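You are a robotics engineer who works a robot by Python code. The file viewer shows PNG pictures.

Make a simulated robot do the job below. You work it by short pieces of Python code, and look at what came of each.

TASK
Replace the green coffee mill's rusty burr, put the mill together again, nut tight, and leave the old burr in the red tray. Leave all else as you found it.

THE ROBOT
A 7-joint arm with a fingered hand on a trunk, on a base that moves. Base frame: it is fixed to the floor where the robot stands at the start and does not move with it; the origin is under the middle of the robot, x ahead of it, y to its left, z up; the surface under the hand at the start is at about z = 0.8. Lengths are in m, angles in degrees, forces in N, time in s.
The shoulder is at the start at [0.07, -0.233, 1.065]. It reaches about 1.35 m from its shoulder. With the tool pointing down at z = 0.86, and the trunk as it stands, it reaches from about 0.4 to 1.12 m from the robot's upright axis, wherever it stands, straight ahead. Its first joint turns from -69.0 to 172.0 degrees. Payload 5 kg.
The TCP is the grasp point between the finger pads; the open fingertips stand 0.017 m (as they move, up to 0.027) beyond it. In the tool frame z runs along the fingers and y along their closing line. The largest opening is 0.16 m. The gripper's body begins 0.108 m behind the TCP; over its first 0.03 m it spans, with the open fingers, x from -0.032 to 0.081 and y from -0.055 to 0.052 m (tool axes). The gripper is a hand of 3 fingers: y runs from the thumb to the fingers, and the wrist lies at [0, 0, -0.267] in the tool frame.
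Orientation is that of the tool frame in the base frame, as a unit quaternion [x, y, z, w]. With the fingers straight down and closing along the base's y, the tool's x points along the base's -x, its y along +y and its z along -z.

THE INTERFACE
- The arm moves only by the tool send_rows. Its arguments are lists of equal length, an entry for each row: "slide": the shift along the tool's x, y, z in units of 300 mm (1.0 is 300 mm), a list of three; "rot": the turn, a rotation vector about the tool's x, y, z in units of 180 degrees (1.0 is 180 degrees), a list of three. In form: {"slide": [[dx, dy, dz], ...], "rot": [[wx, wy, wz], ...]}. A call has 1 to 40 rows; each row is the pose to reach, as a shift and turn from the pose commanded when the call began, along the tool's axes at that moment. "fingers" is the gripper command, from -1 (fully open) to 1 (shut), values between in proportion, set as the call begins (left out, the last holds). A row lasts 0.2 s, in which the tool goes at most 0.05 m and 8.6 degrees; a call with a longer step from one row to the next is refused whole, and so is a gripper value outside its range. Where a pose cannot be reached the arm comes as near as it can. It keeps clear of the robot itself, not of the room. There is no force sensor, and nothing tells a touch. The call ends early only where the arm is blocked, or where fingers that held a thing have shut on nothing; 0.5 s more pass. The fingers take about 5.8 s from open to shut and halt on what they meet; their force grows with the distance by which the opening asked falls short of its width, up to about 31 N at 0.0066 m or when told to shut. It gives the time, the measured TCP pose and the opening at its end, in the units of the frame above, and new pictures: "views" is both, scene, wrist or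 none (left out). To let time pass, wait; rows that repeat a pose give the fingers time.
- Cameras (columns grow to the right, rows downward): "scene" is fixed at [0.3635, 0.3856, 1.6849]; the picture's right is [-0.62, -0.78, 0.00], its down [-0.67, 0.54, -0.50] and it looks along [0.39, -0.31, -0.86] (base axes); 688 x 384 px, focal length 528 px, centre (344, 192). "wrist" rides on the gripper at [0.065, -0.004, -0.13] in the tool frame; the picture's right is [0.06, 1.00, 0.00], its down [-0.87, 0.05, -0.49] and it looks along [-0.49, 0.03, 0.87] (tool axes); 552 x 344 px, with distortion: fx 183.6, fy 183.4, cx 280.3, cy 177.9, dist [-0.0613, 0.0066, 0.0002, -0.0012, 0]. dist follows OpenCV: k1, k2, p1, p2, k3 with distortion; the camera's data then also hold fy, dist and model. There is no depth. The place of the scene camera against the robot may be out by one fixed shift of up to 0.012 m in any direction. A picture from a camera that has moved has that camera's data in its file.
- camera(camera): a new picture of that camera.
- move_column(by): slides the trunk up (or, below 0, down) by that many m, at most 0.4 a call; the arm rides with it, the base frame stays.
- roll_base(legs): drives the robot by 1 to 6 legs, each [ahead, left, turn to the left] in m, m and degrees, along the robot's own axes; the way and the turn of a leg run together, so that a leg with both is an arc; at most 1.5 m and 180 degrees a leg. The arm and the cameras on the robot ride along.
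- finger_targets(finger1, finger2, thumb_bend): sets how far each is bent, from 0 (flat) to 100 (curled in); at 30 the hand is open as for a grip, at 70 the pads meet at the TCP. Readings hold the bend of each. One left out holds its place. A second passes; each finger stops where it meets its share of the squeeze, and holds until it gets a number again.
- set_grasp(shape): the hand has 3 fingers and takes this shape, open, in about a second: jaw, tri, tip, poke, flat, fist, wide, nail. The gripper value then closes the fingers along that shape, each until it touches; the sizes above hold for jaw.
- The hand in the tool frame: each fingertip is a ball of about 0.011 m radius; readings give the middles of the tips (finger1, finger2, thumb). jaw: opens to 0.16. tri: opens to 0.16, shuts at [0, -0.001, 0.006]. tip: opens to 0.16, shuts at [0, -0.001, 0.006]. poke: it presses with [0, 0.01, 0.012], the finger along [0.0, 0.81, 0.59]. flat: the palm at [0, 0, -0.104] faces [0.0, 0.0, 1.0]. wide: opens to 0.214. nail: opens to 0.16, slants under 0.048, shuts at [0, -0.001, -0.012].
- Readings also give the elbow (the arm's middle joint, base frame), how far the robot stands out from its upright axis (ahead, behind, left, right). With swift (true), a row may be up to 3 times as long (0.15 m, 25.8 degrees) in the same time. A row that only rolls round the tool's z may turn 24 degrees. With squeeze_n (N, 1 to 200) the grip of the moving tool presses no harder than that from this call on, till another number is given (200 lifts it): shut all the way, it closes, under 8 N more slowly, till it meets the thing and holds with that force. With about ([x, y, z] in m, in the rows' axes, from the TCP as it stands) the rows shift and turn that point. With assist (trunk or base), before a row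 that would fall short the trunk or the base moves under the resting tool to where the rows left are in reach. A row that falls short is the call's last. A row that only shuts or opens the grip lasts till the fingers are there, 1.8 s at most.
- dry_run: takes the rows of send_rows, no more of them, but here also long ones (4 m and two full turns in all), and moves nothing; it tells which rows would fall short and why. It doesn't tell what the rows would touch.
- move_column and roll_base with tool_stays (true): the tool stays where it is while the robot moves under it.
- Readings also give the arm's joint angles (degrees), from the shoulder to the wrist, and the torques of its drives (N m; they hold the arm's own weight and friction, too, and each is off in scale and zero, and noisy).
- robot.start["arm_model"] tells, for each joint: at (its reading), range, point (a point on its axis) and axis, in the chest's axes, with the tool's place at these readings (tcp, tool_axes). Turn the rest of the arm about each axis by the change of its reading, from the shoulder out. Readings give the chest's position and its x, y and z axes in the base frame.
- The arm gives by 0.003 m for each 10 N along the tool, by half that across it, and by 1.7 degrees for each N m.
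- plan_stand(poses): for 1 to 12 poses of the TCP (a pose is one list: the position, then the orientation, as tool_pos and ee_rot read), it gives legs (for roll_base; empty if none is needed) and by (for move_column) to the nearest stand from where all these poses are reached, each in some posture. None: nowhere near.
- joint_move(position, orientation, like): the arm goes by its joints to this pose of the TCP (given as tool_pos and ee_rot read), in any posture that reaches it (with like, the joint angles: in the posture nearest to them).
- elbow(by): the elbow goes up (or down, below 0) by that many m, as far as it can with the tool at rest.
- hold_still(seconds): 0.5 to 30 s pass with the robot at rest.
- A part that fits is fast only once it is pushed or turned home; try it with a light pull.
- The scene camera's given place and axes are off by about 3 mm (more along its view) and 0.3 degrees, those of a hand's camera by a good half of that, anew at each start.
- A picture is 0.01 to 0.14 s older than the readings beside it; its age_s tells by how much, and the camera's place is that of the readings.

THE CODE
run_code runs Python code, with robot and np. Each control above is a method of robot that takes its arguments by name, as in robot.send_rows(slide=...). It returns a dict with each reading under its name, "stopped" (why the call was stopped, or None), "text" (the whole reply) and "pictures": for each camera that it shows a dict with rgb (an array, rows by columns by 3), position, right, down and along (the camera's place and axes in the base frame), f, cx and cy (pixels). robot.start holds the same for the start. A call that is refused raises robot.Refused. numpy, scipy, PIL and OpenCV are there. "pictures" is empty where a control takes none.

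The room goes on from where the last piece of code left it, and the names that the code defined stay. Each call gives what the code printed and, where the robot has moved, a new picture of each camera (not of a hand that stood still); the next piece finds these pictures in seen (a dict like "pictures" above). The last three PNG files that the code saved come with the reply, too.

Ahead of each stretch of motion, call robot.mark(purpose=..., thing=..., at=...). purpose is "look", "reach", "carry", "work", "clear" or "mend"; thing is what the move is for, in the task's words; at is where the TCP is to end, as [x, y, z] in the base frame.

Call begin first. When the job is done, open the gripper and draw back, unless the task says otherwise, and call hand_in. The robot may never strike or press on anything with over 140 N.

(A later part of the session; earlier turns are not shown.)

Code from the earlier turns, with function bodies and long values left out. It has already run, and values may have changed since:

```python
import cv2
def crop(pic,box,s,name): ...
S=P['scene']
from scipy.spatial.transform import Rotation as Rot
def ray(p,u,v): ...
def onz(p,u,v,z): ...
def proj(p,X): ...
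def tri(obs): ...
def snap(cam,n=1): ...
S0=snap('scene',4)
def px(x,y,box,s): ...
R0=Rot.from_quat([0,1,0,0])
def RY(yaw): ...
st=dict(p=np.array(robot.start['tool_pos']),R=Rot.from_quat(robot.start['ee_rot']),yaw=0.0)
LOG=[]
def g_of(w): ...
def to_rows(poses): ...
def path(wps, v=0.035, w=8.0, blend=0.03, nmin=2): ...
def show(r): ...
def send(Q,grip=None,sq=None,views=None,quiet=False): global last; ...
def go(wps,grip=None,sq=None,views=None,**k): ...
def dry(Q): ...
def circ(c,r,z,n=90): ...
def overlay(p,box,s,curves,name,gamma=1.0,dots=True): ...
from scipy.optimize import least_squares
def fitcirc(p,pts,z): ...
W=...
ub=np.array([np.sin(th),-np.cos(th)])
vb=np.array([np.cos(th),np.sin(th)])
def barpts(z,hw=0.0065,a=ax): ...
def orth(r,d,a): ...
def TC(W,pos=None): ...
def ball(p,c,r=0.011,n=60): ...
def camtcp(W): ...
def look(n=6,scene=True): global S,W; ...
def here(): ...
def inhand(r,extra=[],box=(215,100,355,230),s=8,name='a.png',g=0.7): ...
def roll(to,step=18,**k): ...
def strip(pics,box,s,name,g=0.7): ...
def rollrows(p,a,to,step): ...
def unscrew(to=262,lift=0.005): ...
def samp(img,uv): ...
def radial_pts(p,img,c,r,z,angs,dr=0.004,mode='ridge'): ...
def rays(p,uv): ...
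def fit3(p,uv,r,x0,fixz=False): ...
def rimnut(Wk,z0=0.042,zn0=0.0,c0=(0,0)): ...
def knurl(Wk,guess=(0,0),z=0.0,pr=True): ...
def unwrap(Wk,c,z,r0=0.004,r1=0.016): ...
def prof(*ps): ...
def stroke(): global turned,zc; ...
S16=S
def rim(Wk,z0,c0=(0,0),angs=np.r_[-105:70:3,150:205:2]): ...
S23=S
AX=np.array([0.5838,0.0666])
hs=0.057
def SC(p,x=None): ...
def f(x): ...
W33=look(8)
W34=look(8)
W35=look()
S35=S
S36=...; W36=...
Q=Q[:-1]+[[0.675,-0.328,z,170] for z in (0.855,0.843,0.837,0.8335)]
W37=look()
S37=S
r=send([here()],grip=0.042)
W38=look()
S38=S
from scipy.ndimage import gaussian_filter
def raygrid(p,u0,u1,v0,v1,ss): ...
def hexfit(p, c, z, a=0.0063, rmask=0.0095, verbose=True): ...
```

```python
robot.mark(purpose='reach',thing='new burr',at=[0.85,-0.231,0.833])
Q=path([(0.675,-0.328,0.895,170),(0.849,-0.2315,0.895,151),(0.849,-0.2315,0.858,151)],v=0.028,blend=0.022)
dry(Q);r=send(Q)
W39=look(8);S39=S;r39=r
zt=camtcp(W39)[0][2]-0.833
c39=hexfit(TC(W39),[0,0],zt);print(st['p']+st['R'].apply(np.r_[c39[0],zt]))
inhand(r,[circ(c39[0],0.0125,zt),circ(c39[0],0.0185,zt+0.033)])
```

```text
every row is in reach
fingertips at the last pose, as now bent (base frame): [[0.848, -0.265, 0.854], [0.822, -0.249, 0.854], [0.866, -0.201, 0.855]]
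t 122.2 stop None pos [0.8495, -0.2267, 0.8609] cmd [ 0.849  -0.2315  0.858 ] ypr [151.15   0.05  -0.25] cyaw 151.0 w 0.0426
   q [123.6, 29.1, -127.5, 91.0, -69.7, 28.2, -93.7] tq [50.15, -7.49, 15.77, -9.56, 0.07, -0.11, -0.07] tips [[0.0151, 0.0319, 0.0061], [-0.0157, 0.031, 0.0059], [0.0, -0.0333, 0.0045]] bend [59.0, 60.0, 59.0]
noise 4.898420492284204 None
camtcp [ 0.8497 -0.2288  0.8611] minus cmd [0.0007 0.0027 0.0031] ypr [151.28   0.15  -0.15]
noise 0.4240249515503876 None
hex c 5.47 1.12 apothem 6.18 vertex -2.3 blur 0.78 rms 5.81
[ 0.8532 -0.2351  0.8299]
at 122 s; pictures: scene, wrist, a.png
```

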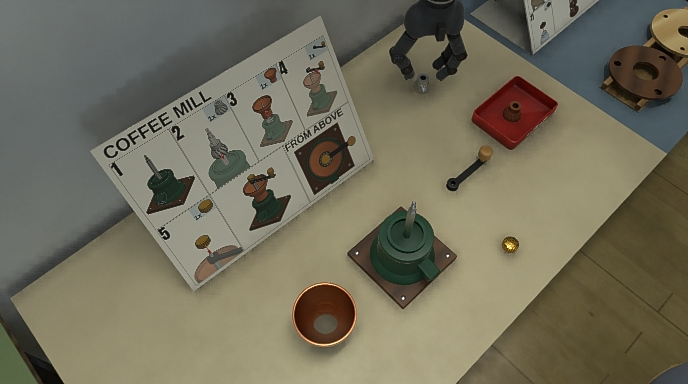

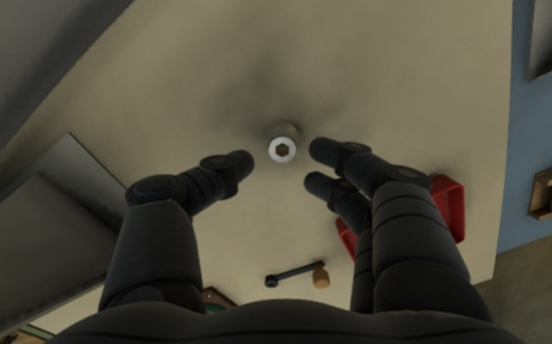

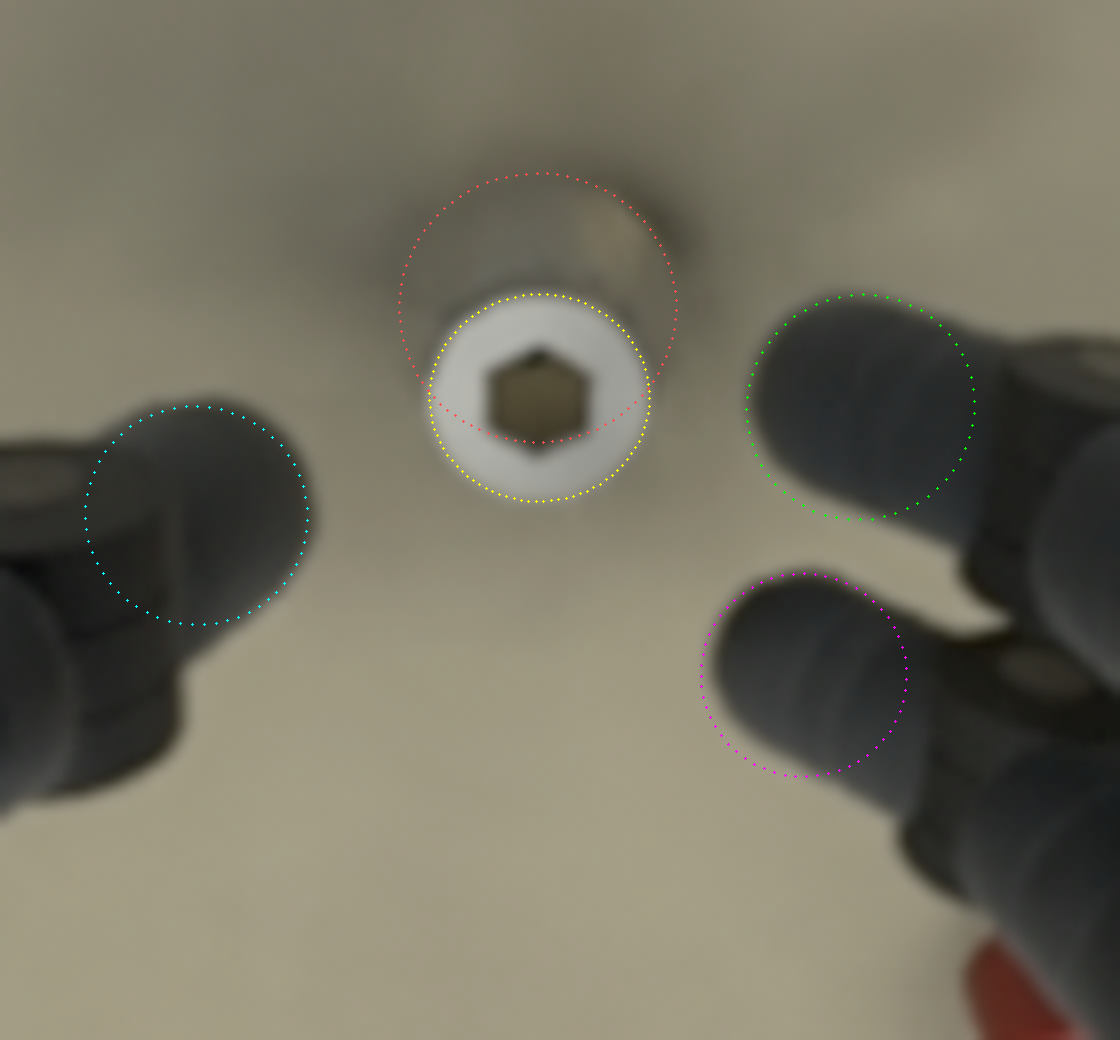

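```python
r=go([(0.852,-0.235,0.848,153),(0.852,-0.235,0.831,153.4)],v=0.01,blend=0.006,grip=0.036)
W40=look(8);S40=S;r40=r
zt=camtcp(W40)[0][2]-0.833
c40=hexfit(TC(W40),[0,0],zt);print(zt)
inhand(r,[circ(c40[0],0.0125,zt),circ(c40[0],0.0185,zt+0.033)])
overlay(S40,(385,40,470,110),12,[],'b.png',0.6);
```

```text
t 123.6 stop None pos [0.8534, -0.2331, 0.8311] cmd [ 0.852 -0.235  0.831] ypr [153.4   -0.03  -0.11] cyaw 153.4 w 0.0363
   q [121.8, 29.4, -128.1, 90.9, -68.3, 26.7, -96.0] tq [50.77, -6.65, 16.69, -9.44, 0.12, -0.08, -0.07] tips [[0.0152, 0.0276, 0.0053], [-0.015, 0.0285, 0.0055], [0.0001, -0.0304, 0.0052]] bend [61.0, 61.0, 61.0]
noise 3.909221592460518 None
camtcp [ 0.8545 -0.2349  0.833 ] minus cmd [0.0025 0.0001 0.002 ] ypr [153.42   0.06  -0.09]
noise 0.42372529574450907 None
hex c -0.48 -2.38 apothem 6.04 vertex 1.0 blur 0.82 rms 2.93
2.6478443450050904e-05
at 124 s; pictures: scene, wrist, a.png, b.png
```

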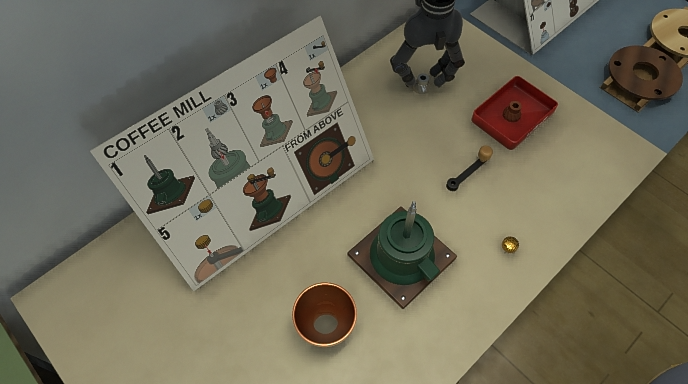

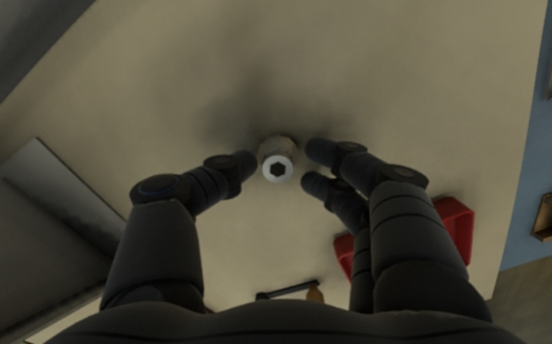

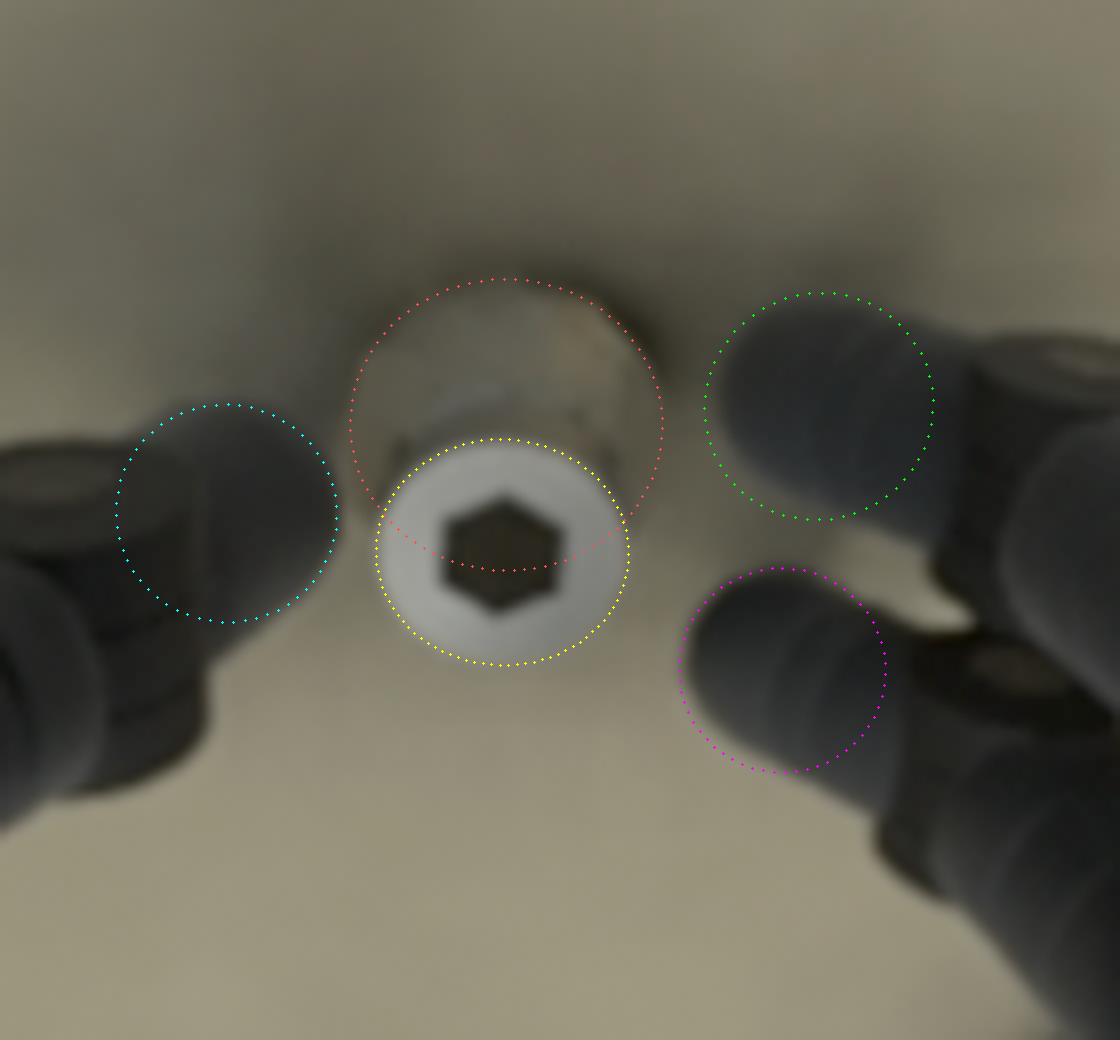

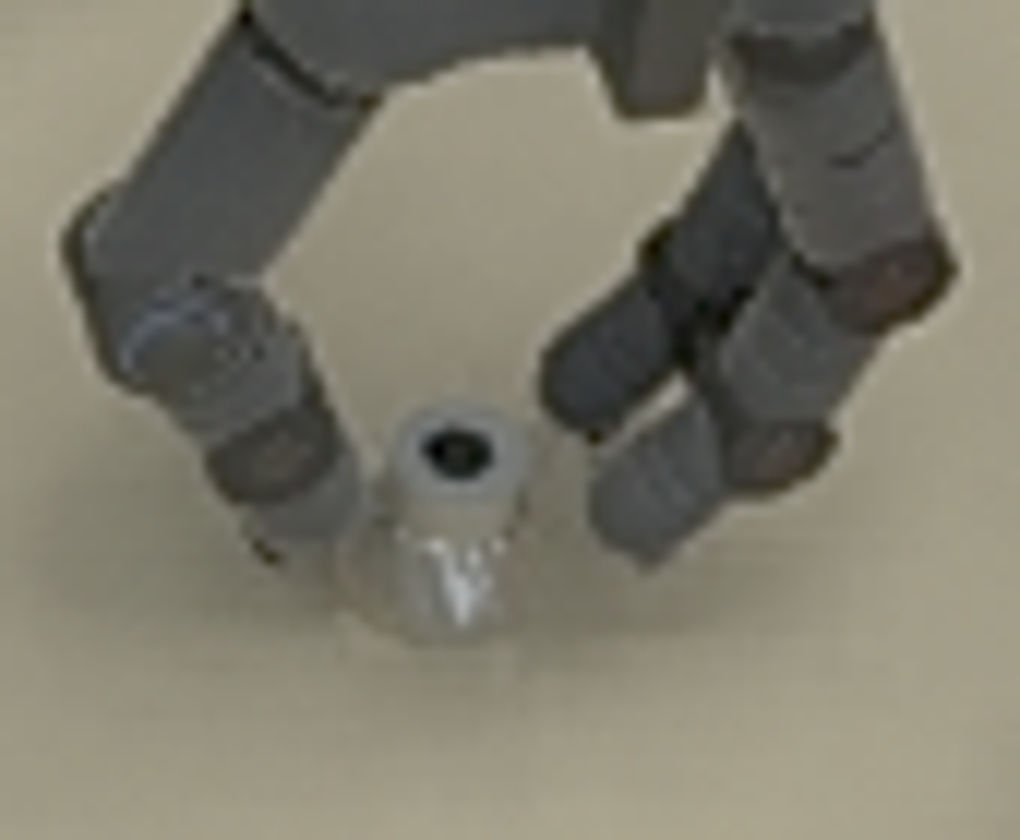

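```python
r=send([[0.8526,-0.233,0.831,153.4]]*5,grip=0,sq=15)
W41=look(8);S41=S;r41=r
c41=hexfit(TC(W41),[0,0],0.0)
inhand(r,[circ(c41[0],0.0125,0),circ(c41[0],0.0185,0.033)])
strip([S40,S41],(398,55,450,105),15,'b.png',0.6);
```

```text
t 125.1 stop None pos [0.854, -0.232, 0.8335] cmd [ 0.8526 -0.233   0.831 ] ypr [153.4   -0.03  -0.11] cyaw 153.4 w 0.0162
   q [121.8, 29.2, -128.0, 90.7, -68.3, 26.8, -95.9] tq [50.56, -7.46, 16.38, -9.49, 0.13, -0.05, -0.12] tips [[0.0153, 0.0139, 0.0073], [-0.0151, 0.0183, 0.0064], [0.001, -0.023, 0.0049]] bend [69.0, 66.0, 65.0]
noise 2.7833499927605008 None
camtcp [ 0.8539 -0.2333  0.8327] minus cmd [ 0.0013 -0.0003  0.0017] ypr [153.53  -0.03  -0.12]
noise 0.4234855710998062 None
hex c -0.62 -0.24 apothem 6.02 vertex -1.6 blur 0.81 rms 2.75
at 125 s; pictures: scene, wrist, a.png, b.png
```

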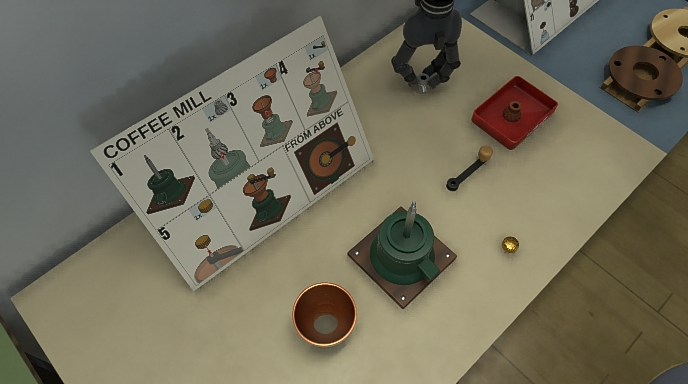

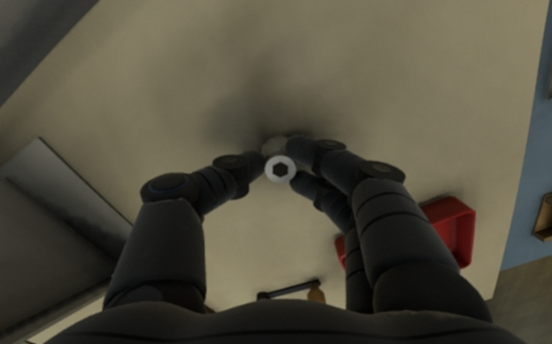

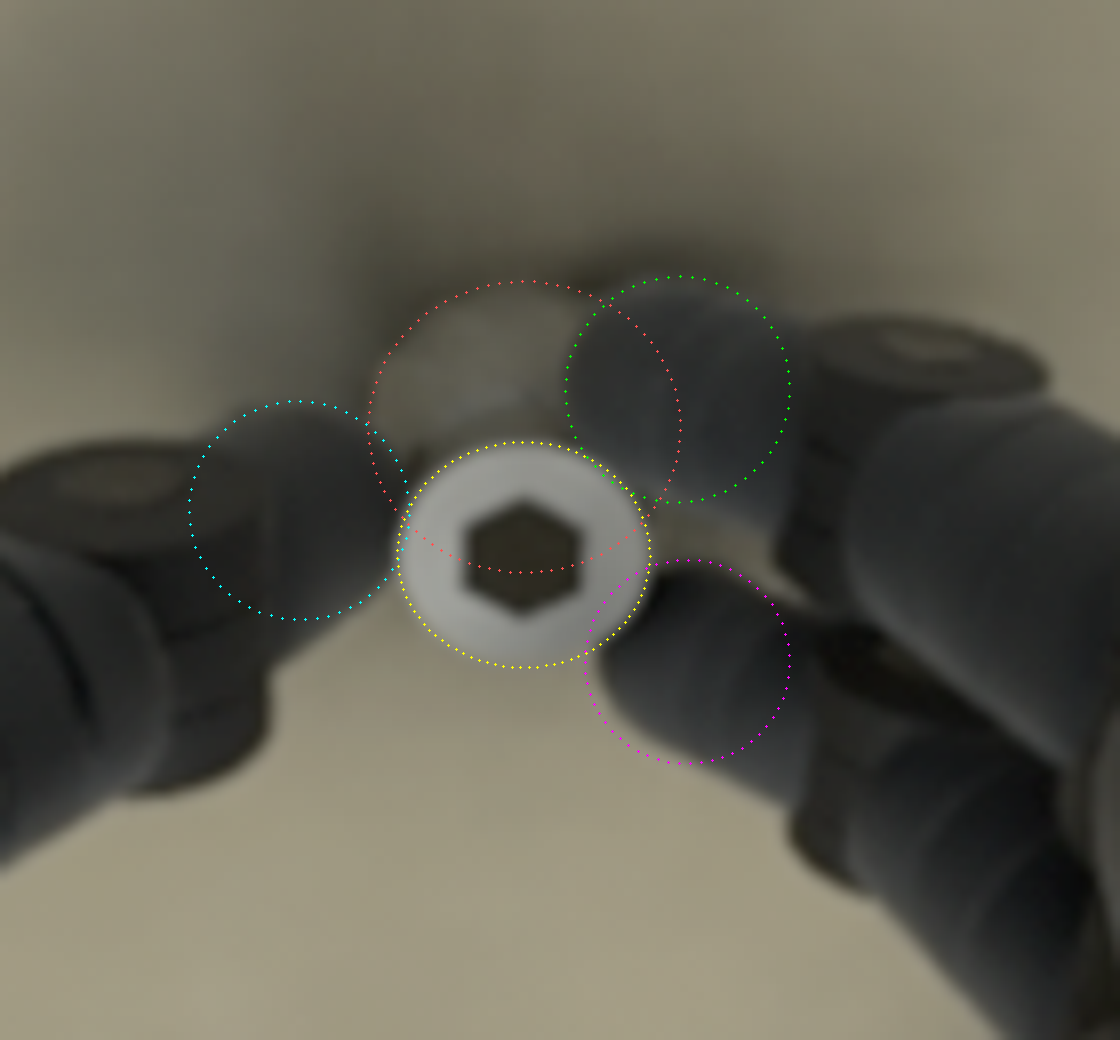

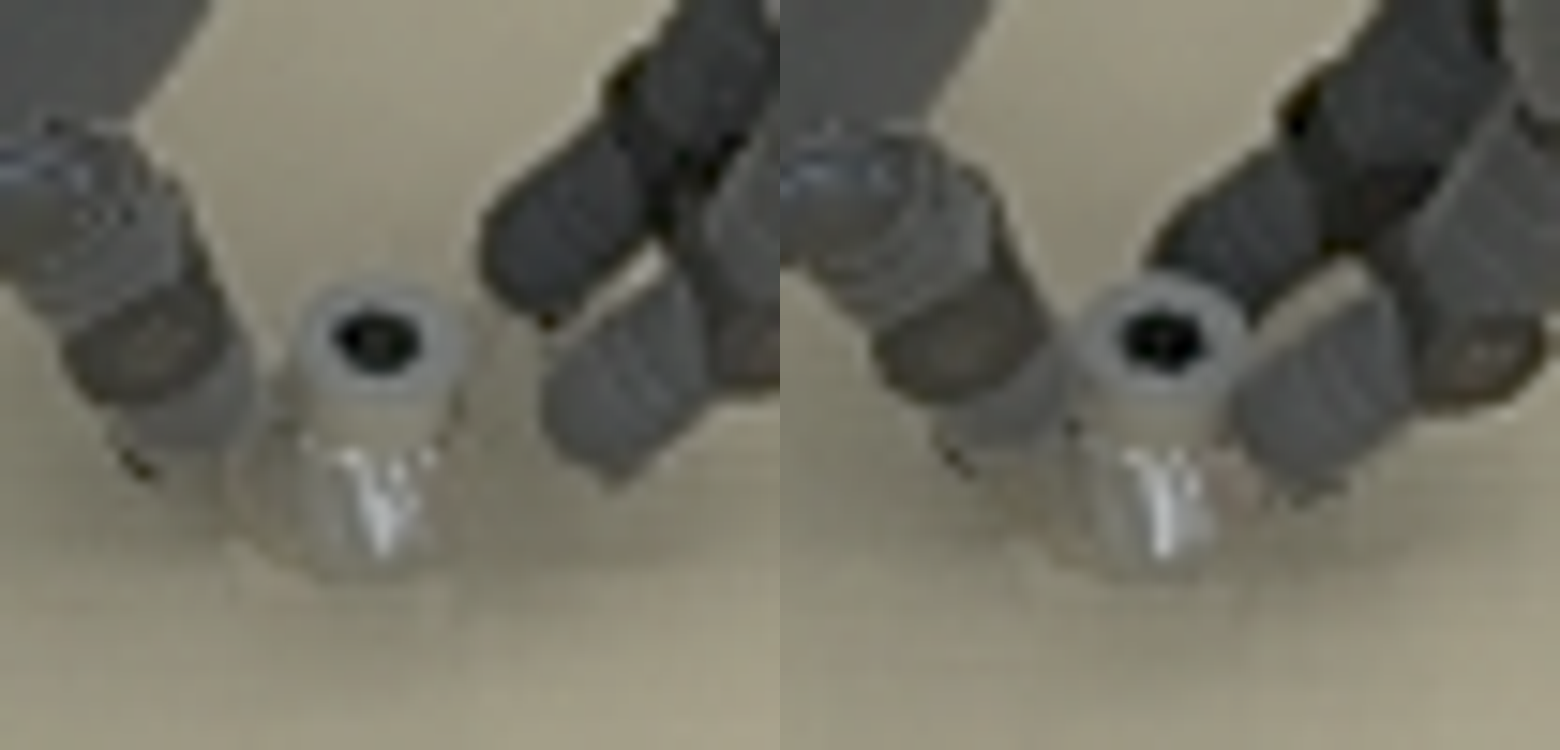

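```python
robot.mark(purpose='carry',thing='new burr',at=[0.584,0.066,0.921])
Q=path([(0.8526,-0.233,0.88,153.4),(0.68,-0.10,1.06,135),(0.584,0.066,1.075,125.5),(0.584,0.066,1.048,125.5)],v=0.028,blend=0.025)
dry(Q);r=send(Q)
W42=look(8);S42=S;r42=r
c42=hexfit(TC(W42),[0,0],0.0)
inhand(r,[circ(c42[0],0.0125,0),circ(c42[0],0.0185,0.033)],box=(220,50,340,200),s=7)
strip([S36,S42],(385,165,445,250),13,'b.png',0.6);
```

```text
every row is in reach
fingertips at the last pose, as now bent (base frame): [[0.583, 0.048, 1.043], [0.561, 0.069, 1.044], [0.603, 0.081, 1.045]]
t 130.1 stop None pos [0.5841, 0.0674, 1.0499] cmd [0.584 0.066 1.048] ypr [125.74  -0.21  -0.15] cyaw 125.5 w 0.014
   q [140.8, 15.0, -108.5, 112.1, -66.3, 43.5, -27.5] tq [36.6, 3.87, 13.66, -13.84, 0.14, -0.08, -0.13] tips [[0.0152, 0.0116, 0.0041], [-0.0149, 0.0168, 0.0056], [-0.0006, -0.0193, 0.0035]] bend [70.0, 67.0, 66.0]
noise 3.24511514196837 None
camtcp [0.5838 0.0671 1.0488] minus cmd [-0.0002  0.0011  0.0008] ypr [125.8   -0.19  -0.01]
noise 0.4241233648255814 None
hex c -1.30 1.34 apothem 6.09 vertex -4.0 blur 0.75 rms 3.47
at 130 s; pictures: scene, wrist, a.png, b.png
```

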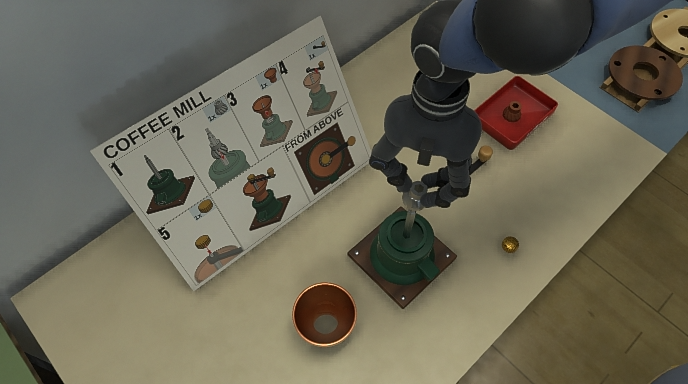

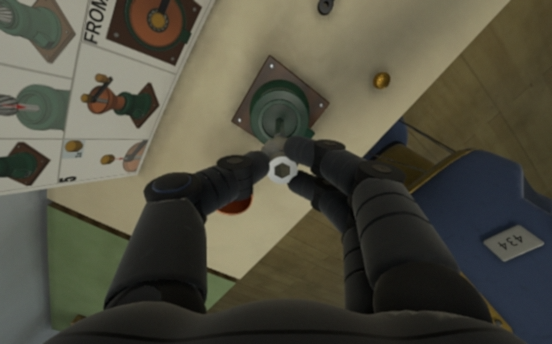

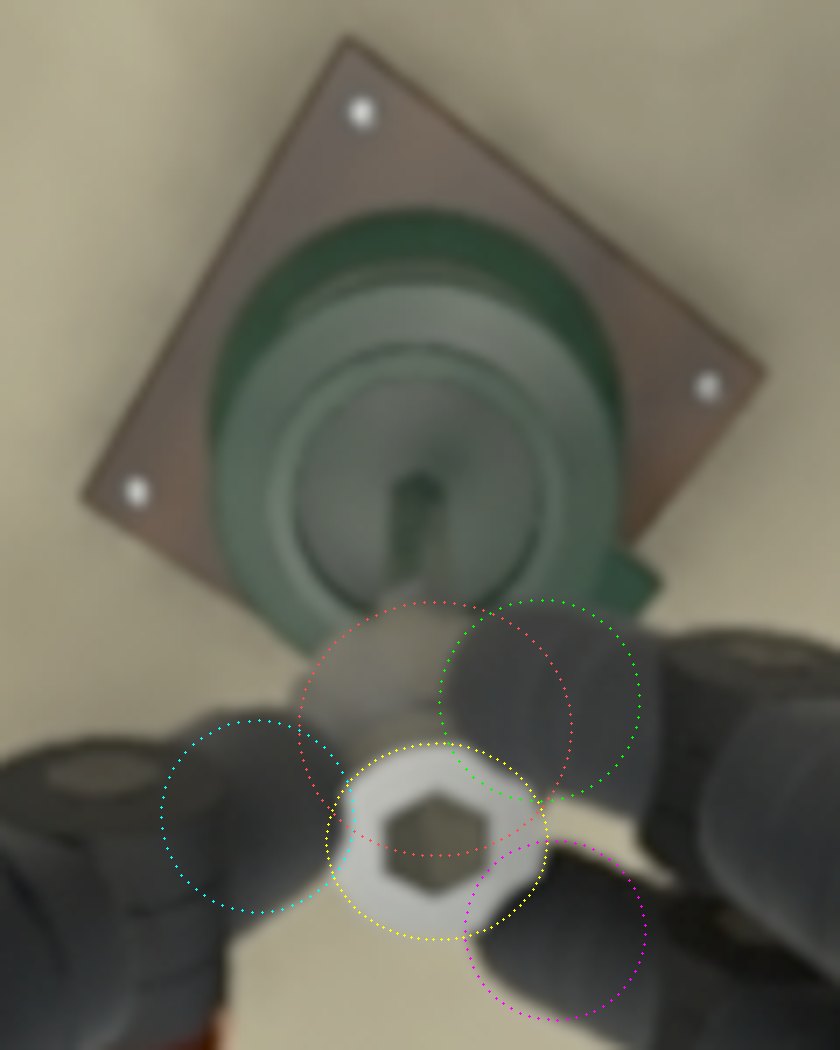

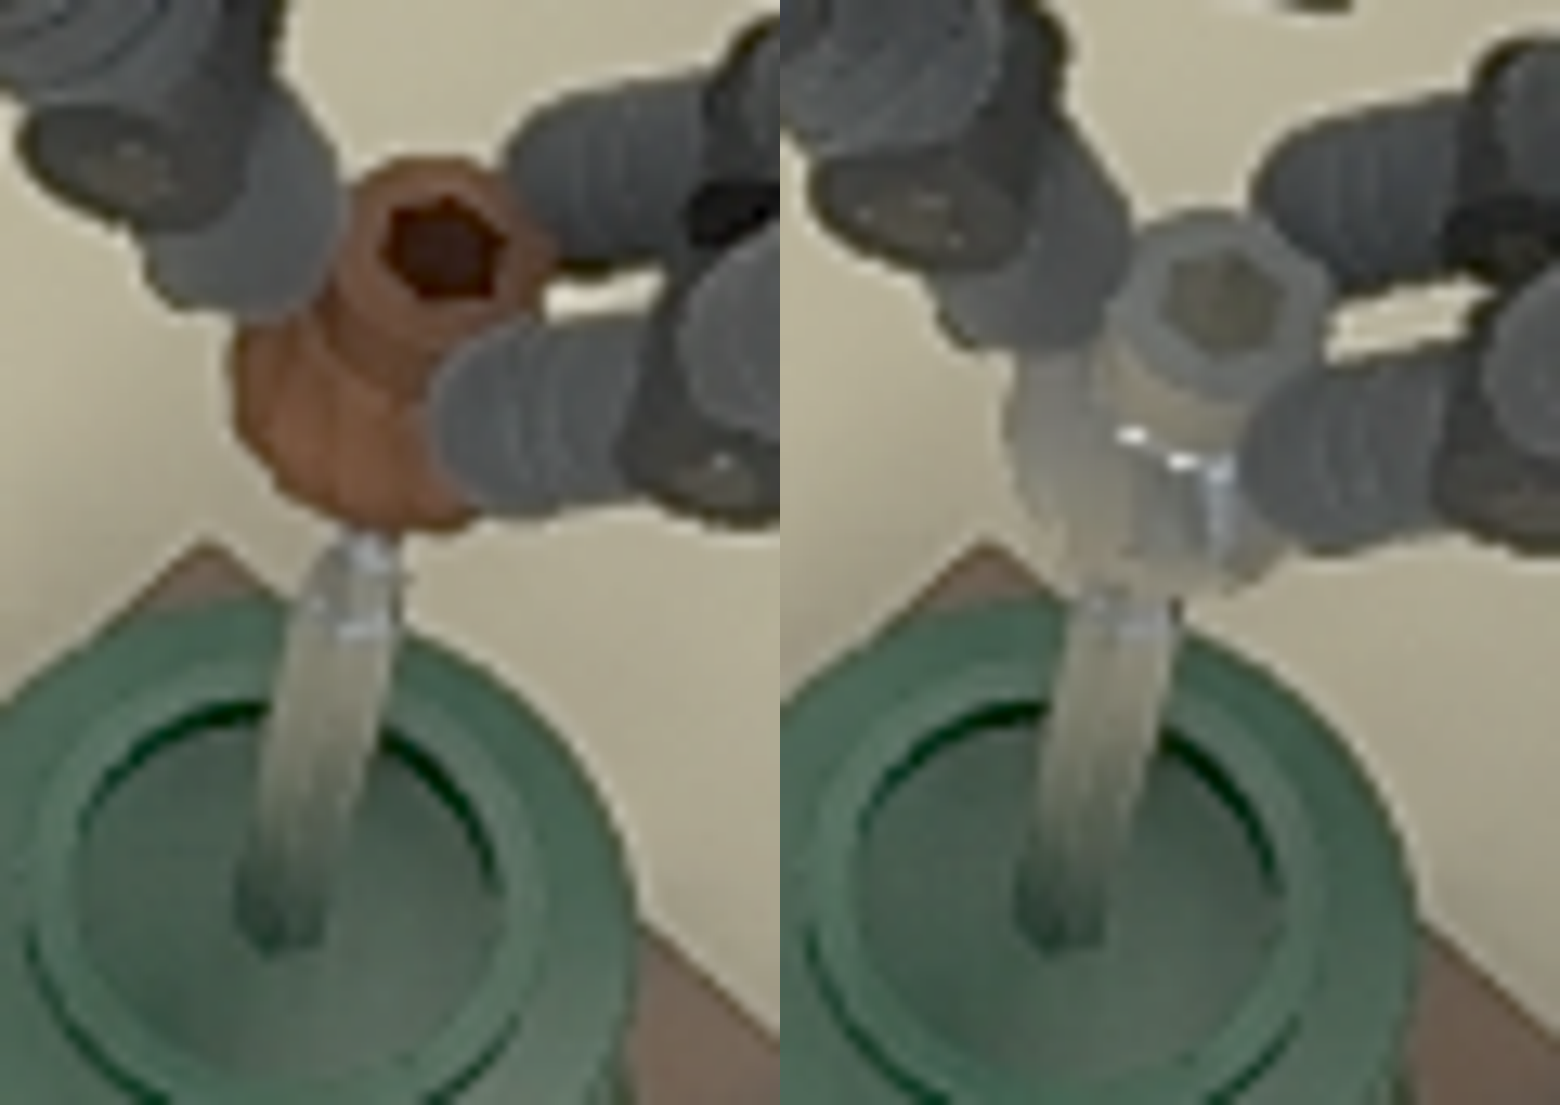

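```python
def blob(p,uv,h=4):
    im=p['rgb'].astype(float).mean(2)
    for it in range(2):
        u,v=np.round(uv).astype(int);w=im[v-h:v+h+1,u-h:u+h+1];w=np.clip(w-(np.median(w)+0.3*(w.max()-np.median(w))),0,None)
        V,U=np.mgrid[v-h:v+h+1,u-h:u+h+1];uv=np.array([(w*U).sum(),(w*V).sum()])/w.sum()
    return uv
SCR=np.array([np.r_[AX+a*hs*vb+b*hs*ub,0.8105] for a,b in [(1,1),(-1,1),(1,-1)]])
def refine(Wk,pr=True):
    uv=np.array([blob(Wk,q) for q in proj(Wk,SCR)])
    def mk(x):
        q=dict(Wk);q['position']=Wk['position']+x;return q
    s=least_squares(lambda x:np.r_[(proj(mk(x),SCR)-uv).ravel()/0.25,x/0.0015],np.zeros(3))
    q=mk(s.x);g=Wk['rgb'][...,1].astype(float)
    e=radial_pts(q,-g,AX,0.0265,0.8965,np.r_[50:85:2,165:200:2],0.003,'ridge')
    e2=radial_pts(q,-g,AX,0.0335,0.8965,np.r_[260:345:2],0.003,'ridge')
    if pr: print('shift',s.x*1e3,'res',(s.fun[:6]*.25).round(2),'tcp',camtcp(q)[0],'in',fit3(q,e,0.0265,[*AX,0.8965],True)[0],'out',fit3(q,e2,0.0335,[*AX,0.8965],True)[0])
    return q
V33,V34,V36,V42=[refine(x) for x in (W33,W34,W36,W42)]
print('stud',tri([(V33,*px(468,778,(225,65),9)),(V34,*px(532,1037,(200,90),6.5)),(SC(S23),*px(510,352,(375,175),13))]))
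for Vk,Sk,g in [(V36,S36,px(442,245,(385,165),13)),(V42,S42,px(1225-780,300,(385,165),13))]:
    p,R=camtcp(Vk);z=p[2]
    a=hexfit(Vk,p[:2],z);b=hexfit(SC(Sk),onz(SC(Sk),*g,z)[:2],z)
    print('top',tri([(Vk,*proj(Vk,[*a[0],z])[0]),(SC(Sk),*proj(SC(Sk),[*b[0],z])[0])]))
def contrast(p,lo,hi):
    q=dict(p);q['rgb']=np.clip((p['rgb'].astype(float)-lo)*255/(hi-lo),0,255).astype(np.uint8);return q
cv=[circ(AX,0.0185,1.015),circ(AX,0.0125,1.048)]
overlay(contrast(V42,20,130),(252,122,308,190),17,cv,'a.png');
overlay(contrast(SC(S42),50,170),(396,175,434,220),24,cv,'b.png');
```

```text
shift [-3.1253  0.1617  0.8008] res [ 0.01 -0.03  0.11  0.19 -0.   -0.04] tcp [0.58   0.0646 1.0369] in [0.5844 0.0653 0.0264] out [0.5844 0.0662 0.0325]
shift [-2.5364  1.6147  1.454 ] res [ 0.   -0.11  0.07  0.55 -0.04 -0.33] tcp [0.5827 0.0674 0.9235] in [0.5843 0.0654 0.0265] out [0.5835 0.0669 0.0333]
shift [-2.3772  1.1968  0.3372] res [ 0.03  0.09  0.09  0.14 -0.07 -0.12] tcp [0.5806 0.0666 1.0569] in [0.5841 0.0659 0.0262] out [0.5839 0.0672 0.0333]
shift [-2.7105 -0.4091  0.7641] res [-0.02  0.06  0.2   0.16 -0.06 -0.15] tcp [0.5811 0.0667 1.0496] in [0.5841 0.0658 0.0262] out [0.5846 0.0663 0.0323]
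stud (array([0.5836, 0.0661, 1.0017]), [array([-0.01,  0.43]), array([-1.39, -0.87]), array([ 0.42, -0.03])])
hex c 582.07 65.42 apothem 5.99 vertex 5.6 blur 0.76 rms 1.73
hex c 581.67 68.21 apothem 6.12 vertex 2.7 blur -0.17 rms 3.26
top (array([0.5819, 0.0667, 1.0546]), [array([-0.84, -0.01]), array([0.47, 0.13])])
hex c 579.23 67.00 apothem 6.10 vertex 9.8 blur 0.75 rms 3.47
hex c 579.48 69.05 apothem 6.18 vertex 6.8 blur 0.23 rms 2.20
top (array([0.5794, 0.068 , 1.0482]), [array([-0.91, -0.03]), array([0.51, 0.12])])
at 130 s; pictures: a.png, b.png
```

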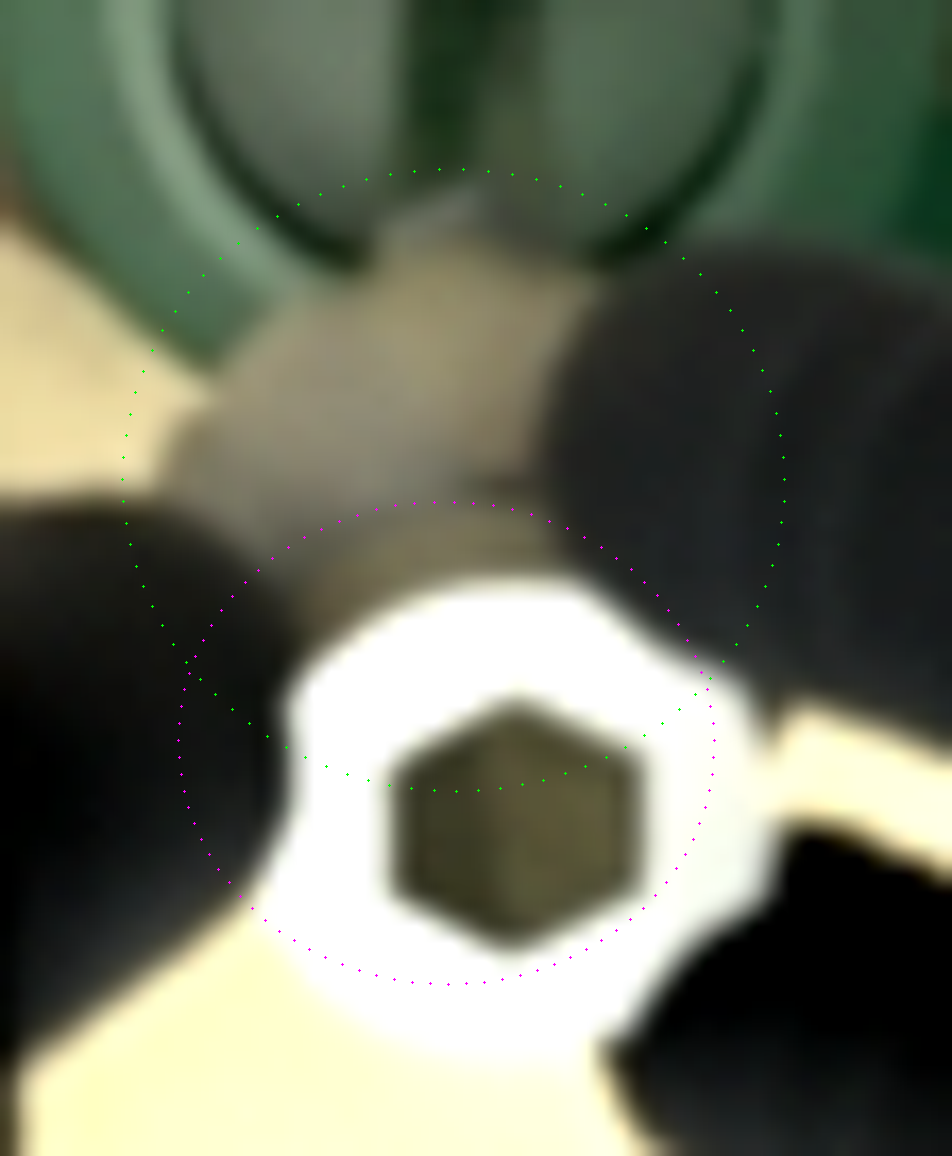

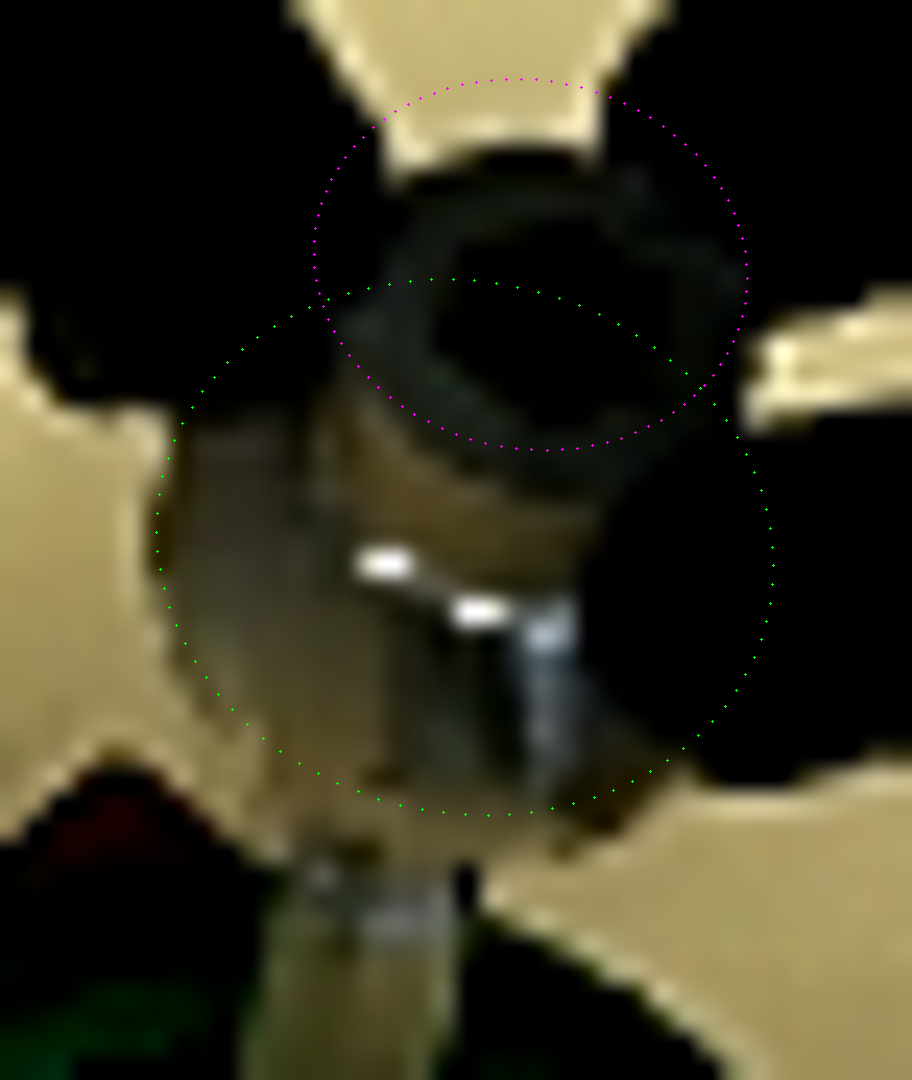

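```python
def sendP(poses,grip=None,sq=None,quiet=False):
    global last
    kw=to_rows(poses)
    if grip is not None: kw['fingers']=g_of(grip)
    if sq is not None: kw['squeeze_n']=sq
    r=robot.send_rows(**kw); last=r; LOG.append(r)
    st['p'],st['R']=np.array(poses[-1][0]),poses[-1][1]
    y=(st['R']*R0.inv()).as_euler('ZYX',degrees=True)[0]; st['yaw']+= (y-st['yaw']+180)%360-180
    if r['stopped']: print('STOPPED',r['text'])
    if not quiet: show(r)
    return r
def upright(yaw,axis_tool):
    a=np.array(axis_tool,float);a/=np.linalg.norm(a);w=np.cross(a,[0,0,1])
    return RY(yaw)*Rot.from_rotvec(w)
Rb=upright(121.4,[0,-1.4,33]);print(Rb.apply([0,-1.4,33]))
pb=np.array([0.5874,0.0638])
r=sendP([(np.r_[pb,z],Rb) for z in (1.046,1.043,1.039,1.034,1.029,1.026)])
W43=look(8);S43=S;r43=r
def burrcheck(Wk,Sk,dz=-0.0014):
    V=refine(Wk);p,R=camtcp(V);z=p[2]+dz
    a=hexfit(V,(p+R.apply([-0.002,0.0013,0]))[:2],z);b=hexfit(SC(Sk),a[0]+[0.0008,0.0012],z)
    for q in (a,b): print('top off (tool x,y) mm',RY(st['yaw']).inv().apply(np.r_[q[0]-AX,0])[:2]*1e3)
    cv=[circ(AX,0.0185,z-0.033),circ(AX,0.0125,z)]
    overlay(V,(252,122,308,190),15,cv,'a.png',0.7)
    u,v=proj(SC(Sk),[*AX,z-0.015])[0].round().astype(int)
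    overlay(SC(Sk),(u-19,v-20,u+19,v+25),22,cv,'b.png',0.8)
burrcheck(W43,S43)
```

```text
[  0.0004   0.0002 -33.0297]
t 132.4 stop None pos [0.5882, 0.0664, 1.029] cmd [0.5874 0.0638 1.026 ] ypr [121.53  -0.2    2.22] cyaw 121.4 w 0.0142
   q [138.8, 14.2, -109.1, 111.5, -67.2, 43.4, -24.1] tq [38.13, 3.82, 14.39, -13.33, 0.06, -0.15, 0.09] tips [[0.0147, 0.0114, 0.0061], [-0.0149, 0.0168, 0.0056], [-0.0006, -0.0193, 0.0035]] bend [70.0, 67.0, 66.0]
noise 4.0416115501882235 None
camtcp [0.5876 0.0647 1.0273] minus cmd [0.0002 0.0009 0.0013] ypr [121.46  -0.09   2.27]
noise 0.42463246426841084 None
shift [-2.0744  0.5329  0.9794] res [ 0.08 -0.02  0.11  0.22 -0.13 -0.11] tcp [0.5855 0.0653 1.0282] in [0.5842 0.0658 0.0262] out [0.5847 0.0657 0.0317]
hex c 583.33 66.26 apothem 6.11 vertex 4.7 blur 0.77 rms 3.45
hex c 584.75 66.53 apothem 6.17 vertex 4.2 blur 0.15 rms 4.40
top off (tool x,y) mm [0.0464 0.5819]
top off (tool x,y) mm [ 0.5548 -0.7735]
at 132 s; pictures: scene, wrist, a.png, b.png
```

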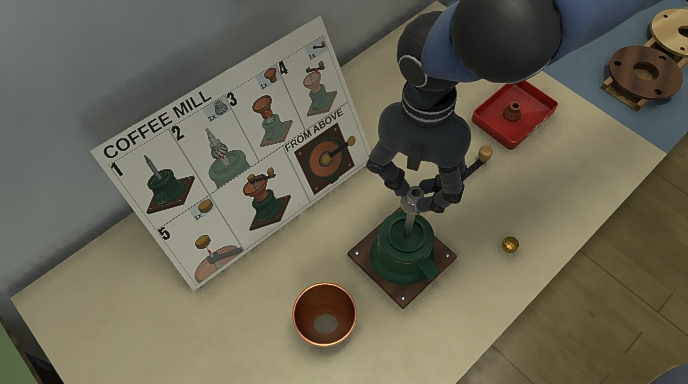

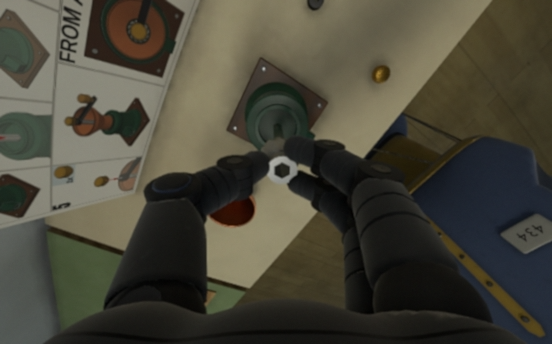

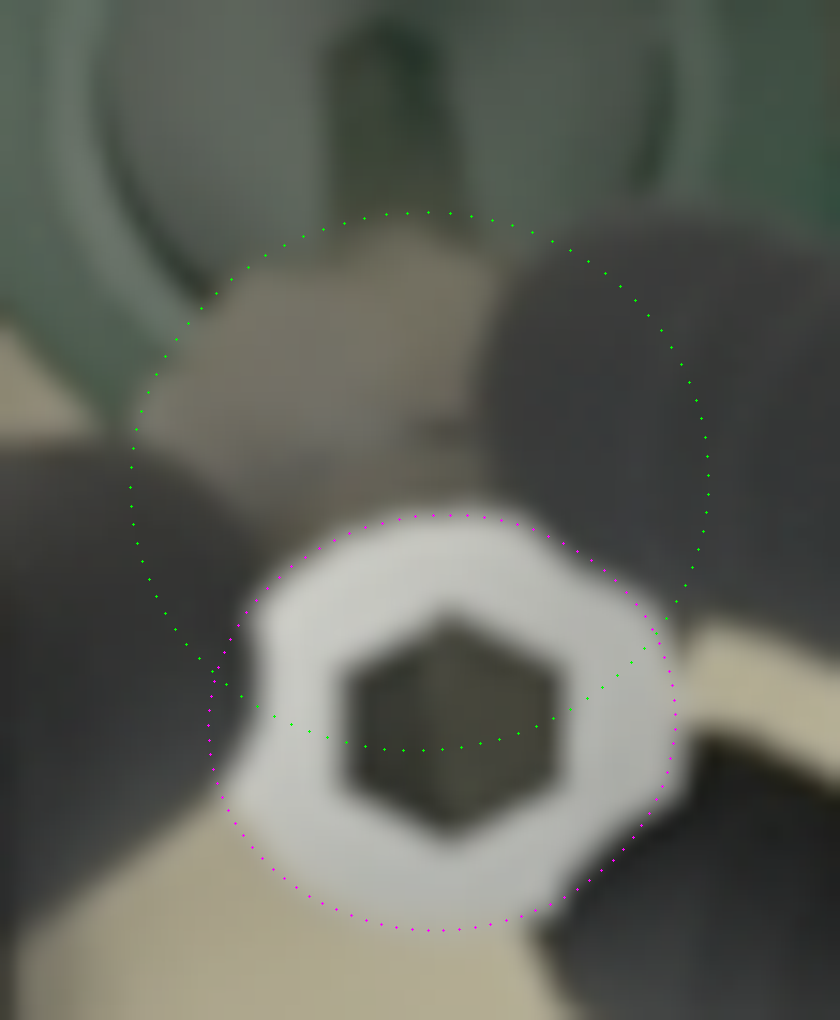

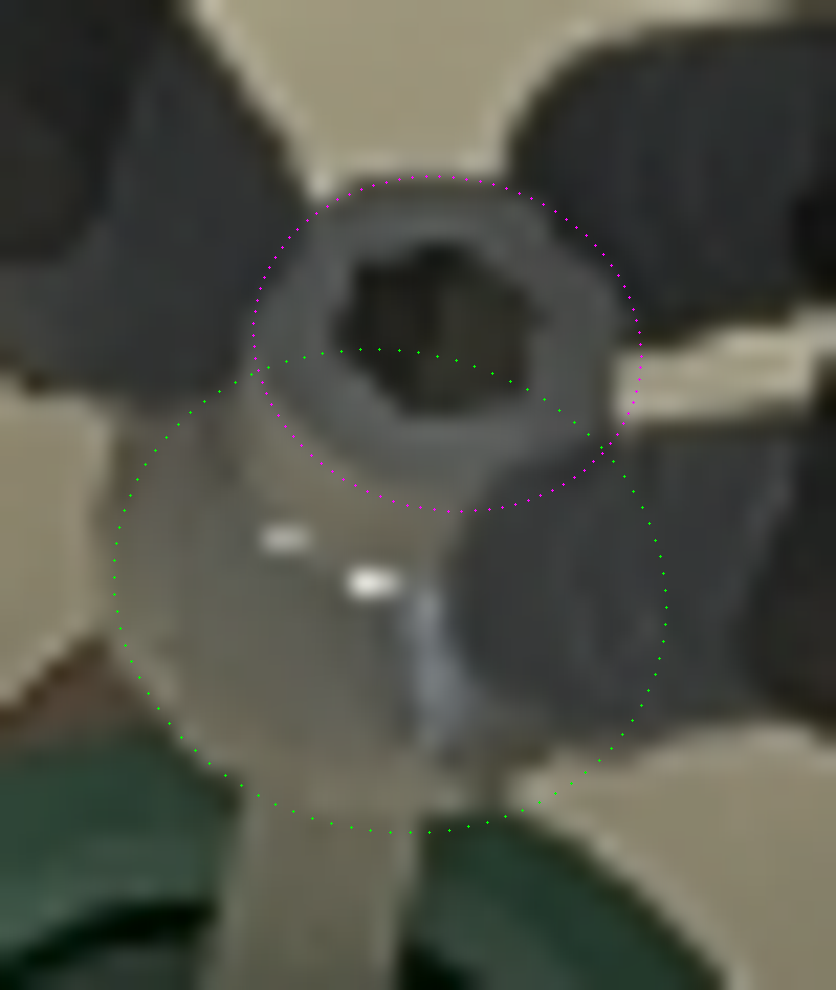

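```python
r=sendP([(np.r_[pb,z],Rb) for z in (1.022,1.017,1.013,1.010,1.007,1.004,1.001)])
W44=look(8);S44=S;r44=r
burrcheck(W44,S44)
```

```text
t 134.1 stop None pos [0.5876, 0.0638, 1.0027] cmd [0.5874 0.0638 1.001 ] ypr [121.53  -0.2    2.22] cyaw 121.4 w 0.0141
   q [136.9, 14.4, -109.3, 112.9, -66.4, 41.0, -22.7] tq [38.47, 4.44, 14.02, -12.66, 0.02, -0.32, 0.09] tips [[0.0147, 0.0114, 0.0061], [-0.0149, 0.0168, 0.0056], [-0.0007, -0.0199, 0.0042]] bend [70.0, 67.0, 66.0]
noise 1.824902761296371 None
camtcp [0.5883 0.0634 1.0013] minus cmd [ 0.0009 -0.0004  0.0003] ypr [121.46  -0.09   2.26]
noise 0.42311652131782945 None
shift [-3.1066  0.6467  1.3236] res [ 0.03  0.04  0.18  0.18 -0.11 -0.1 ] tcp [0.5852 0.064  1.0026] in [0.5843 0.0654 0.0263] out [0.5828 0.0682 0.0346]
hex c 583.14 65.23 apothem 6.19 vertex 5.3 blur 0.62 rms 25.22
hex c 584.26 65.78 apothem 6.26 vertex 4.4 blur 0.00 rms 15.10
top off (tool x,y) mm [0.8285 1.28  ]
top off (tool x,y) mm [0.9382 0.0361]
at 134 s; pictures: scene, wrist, a.png, b.png
```

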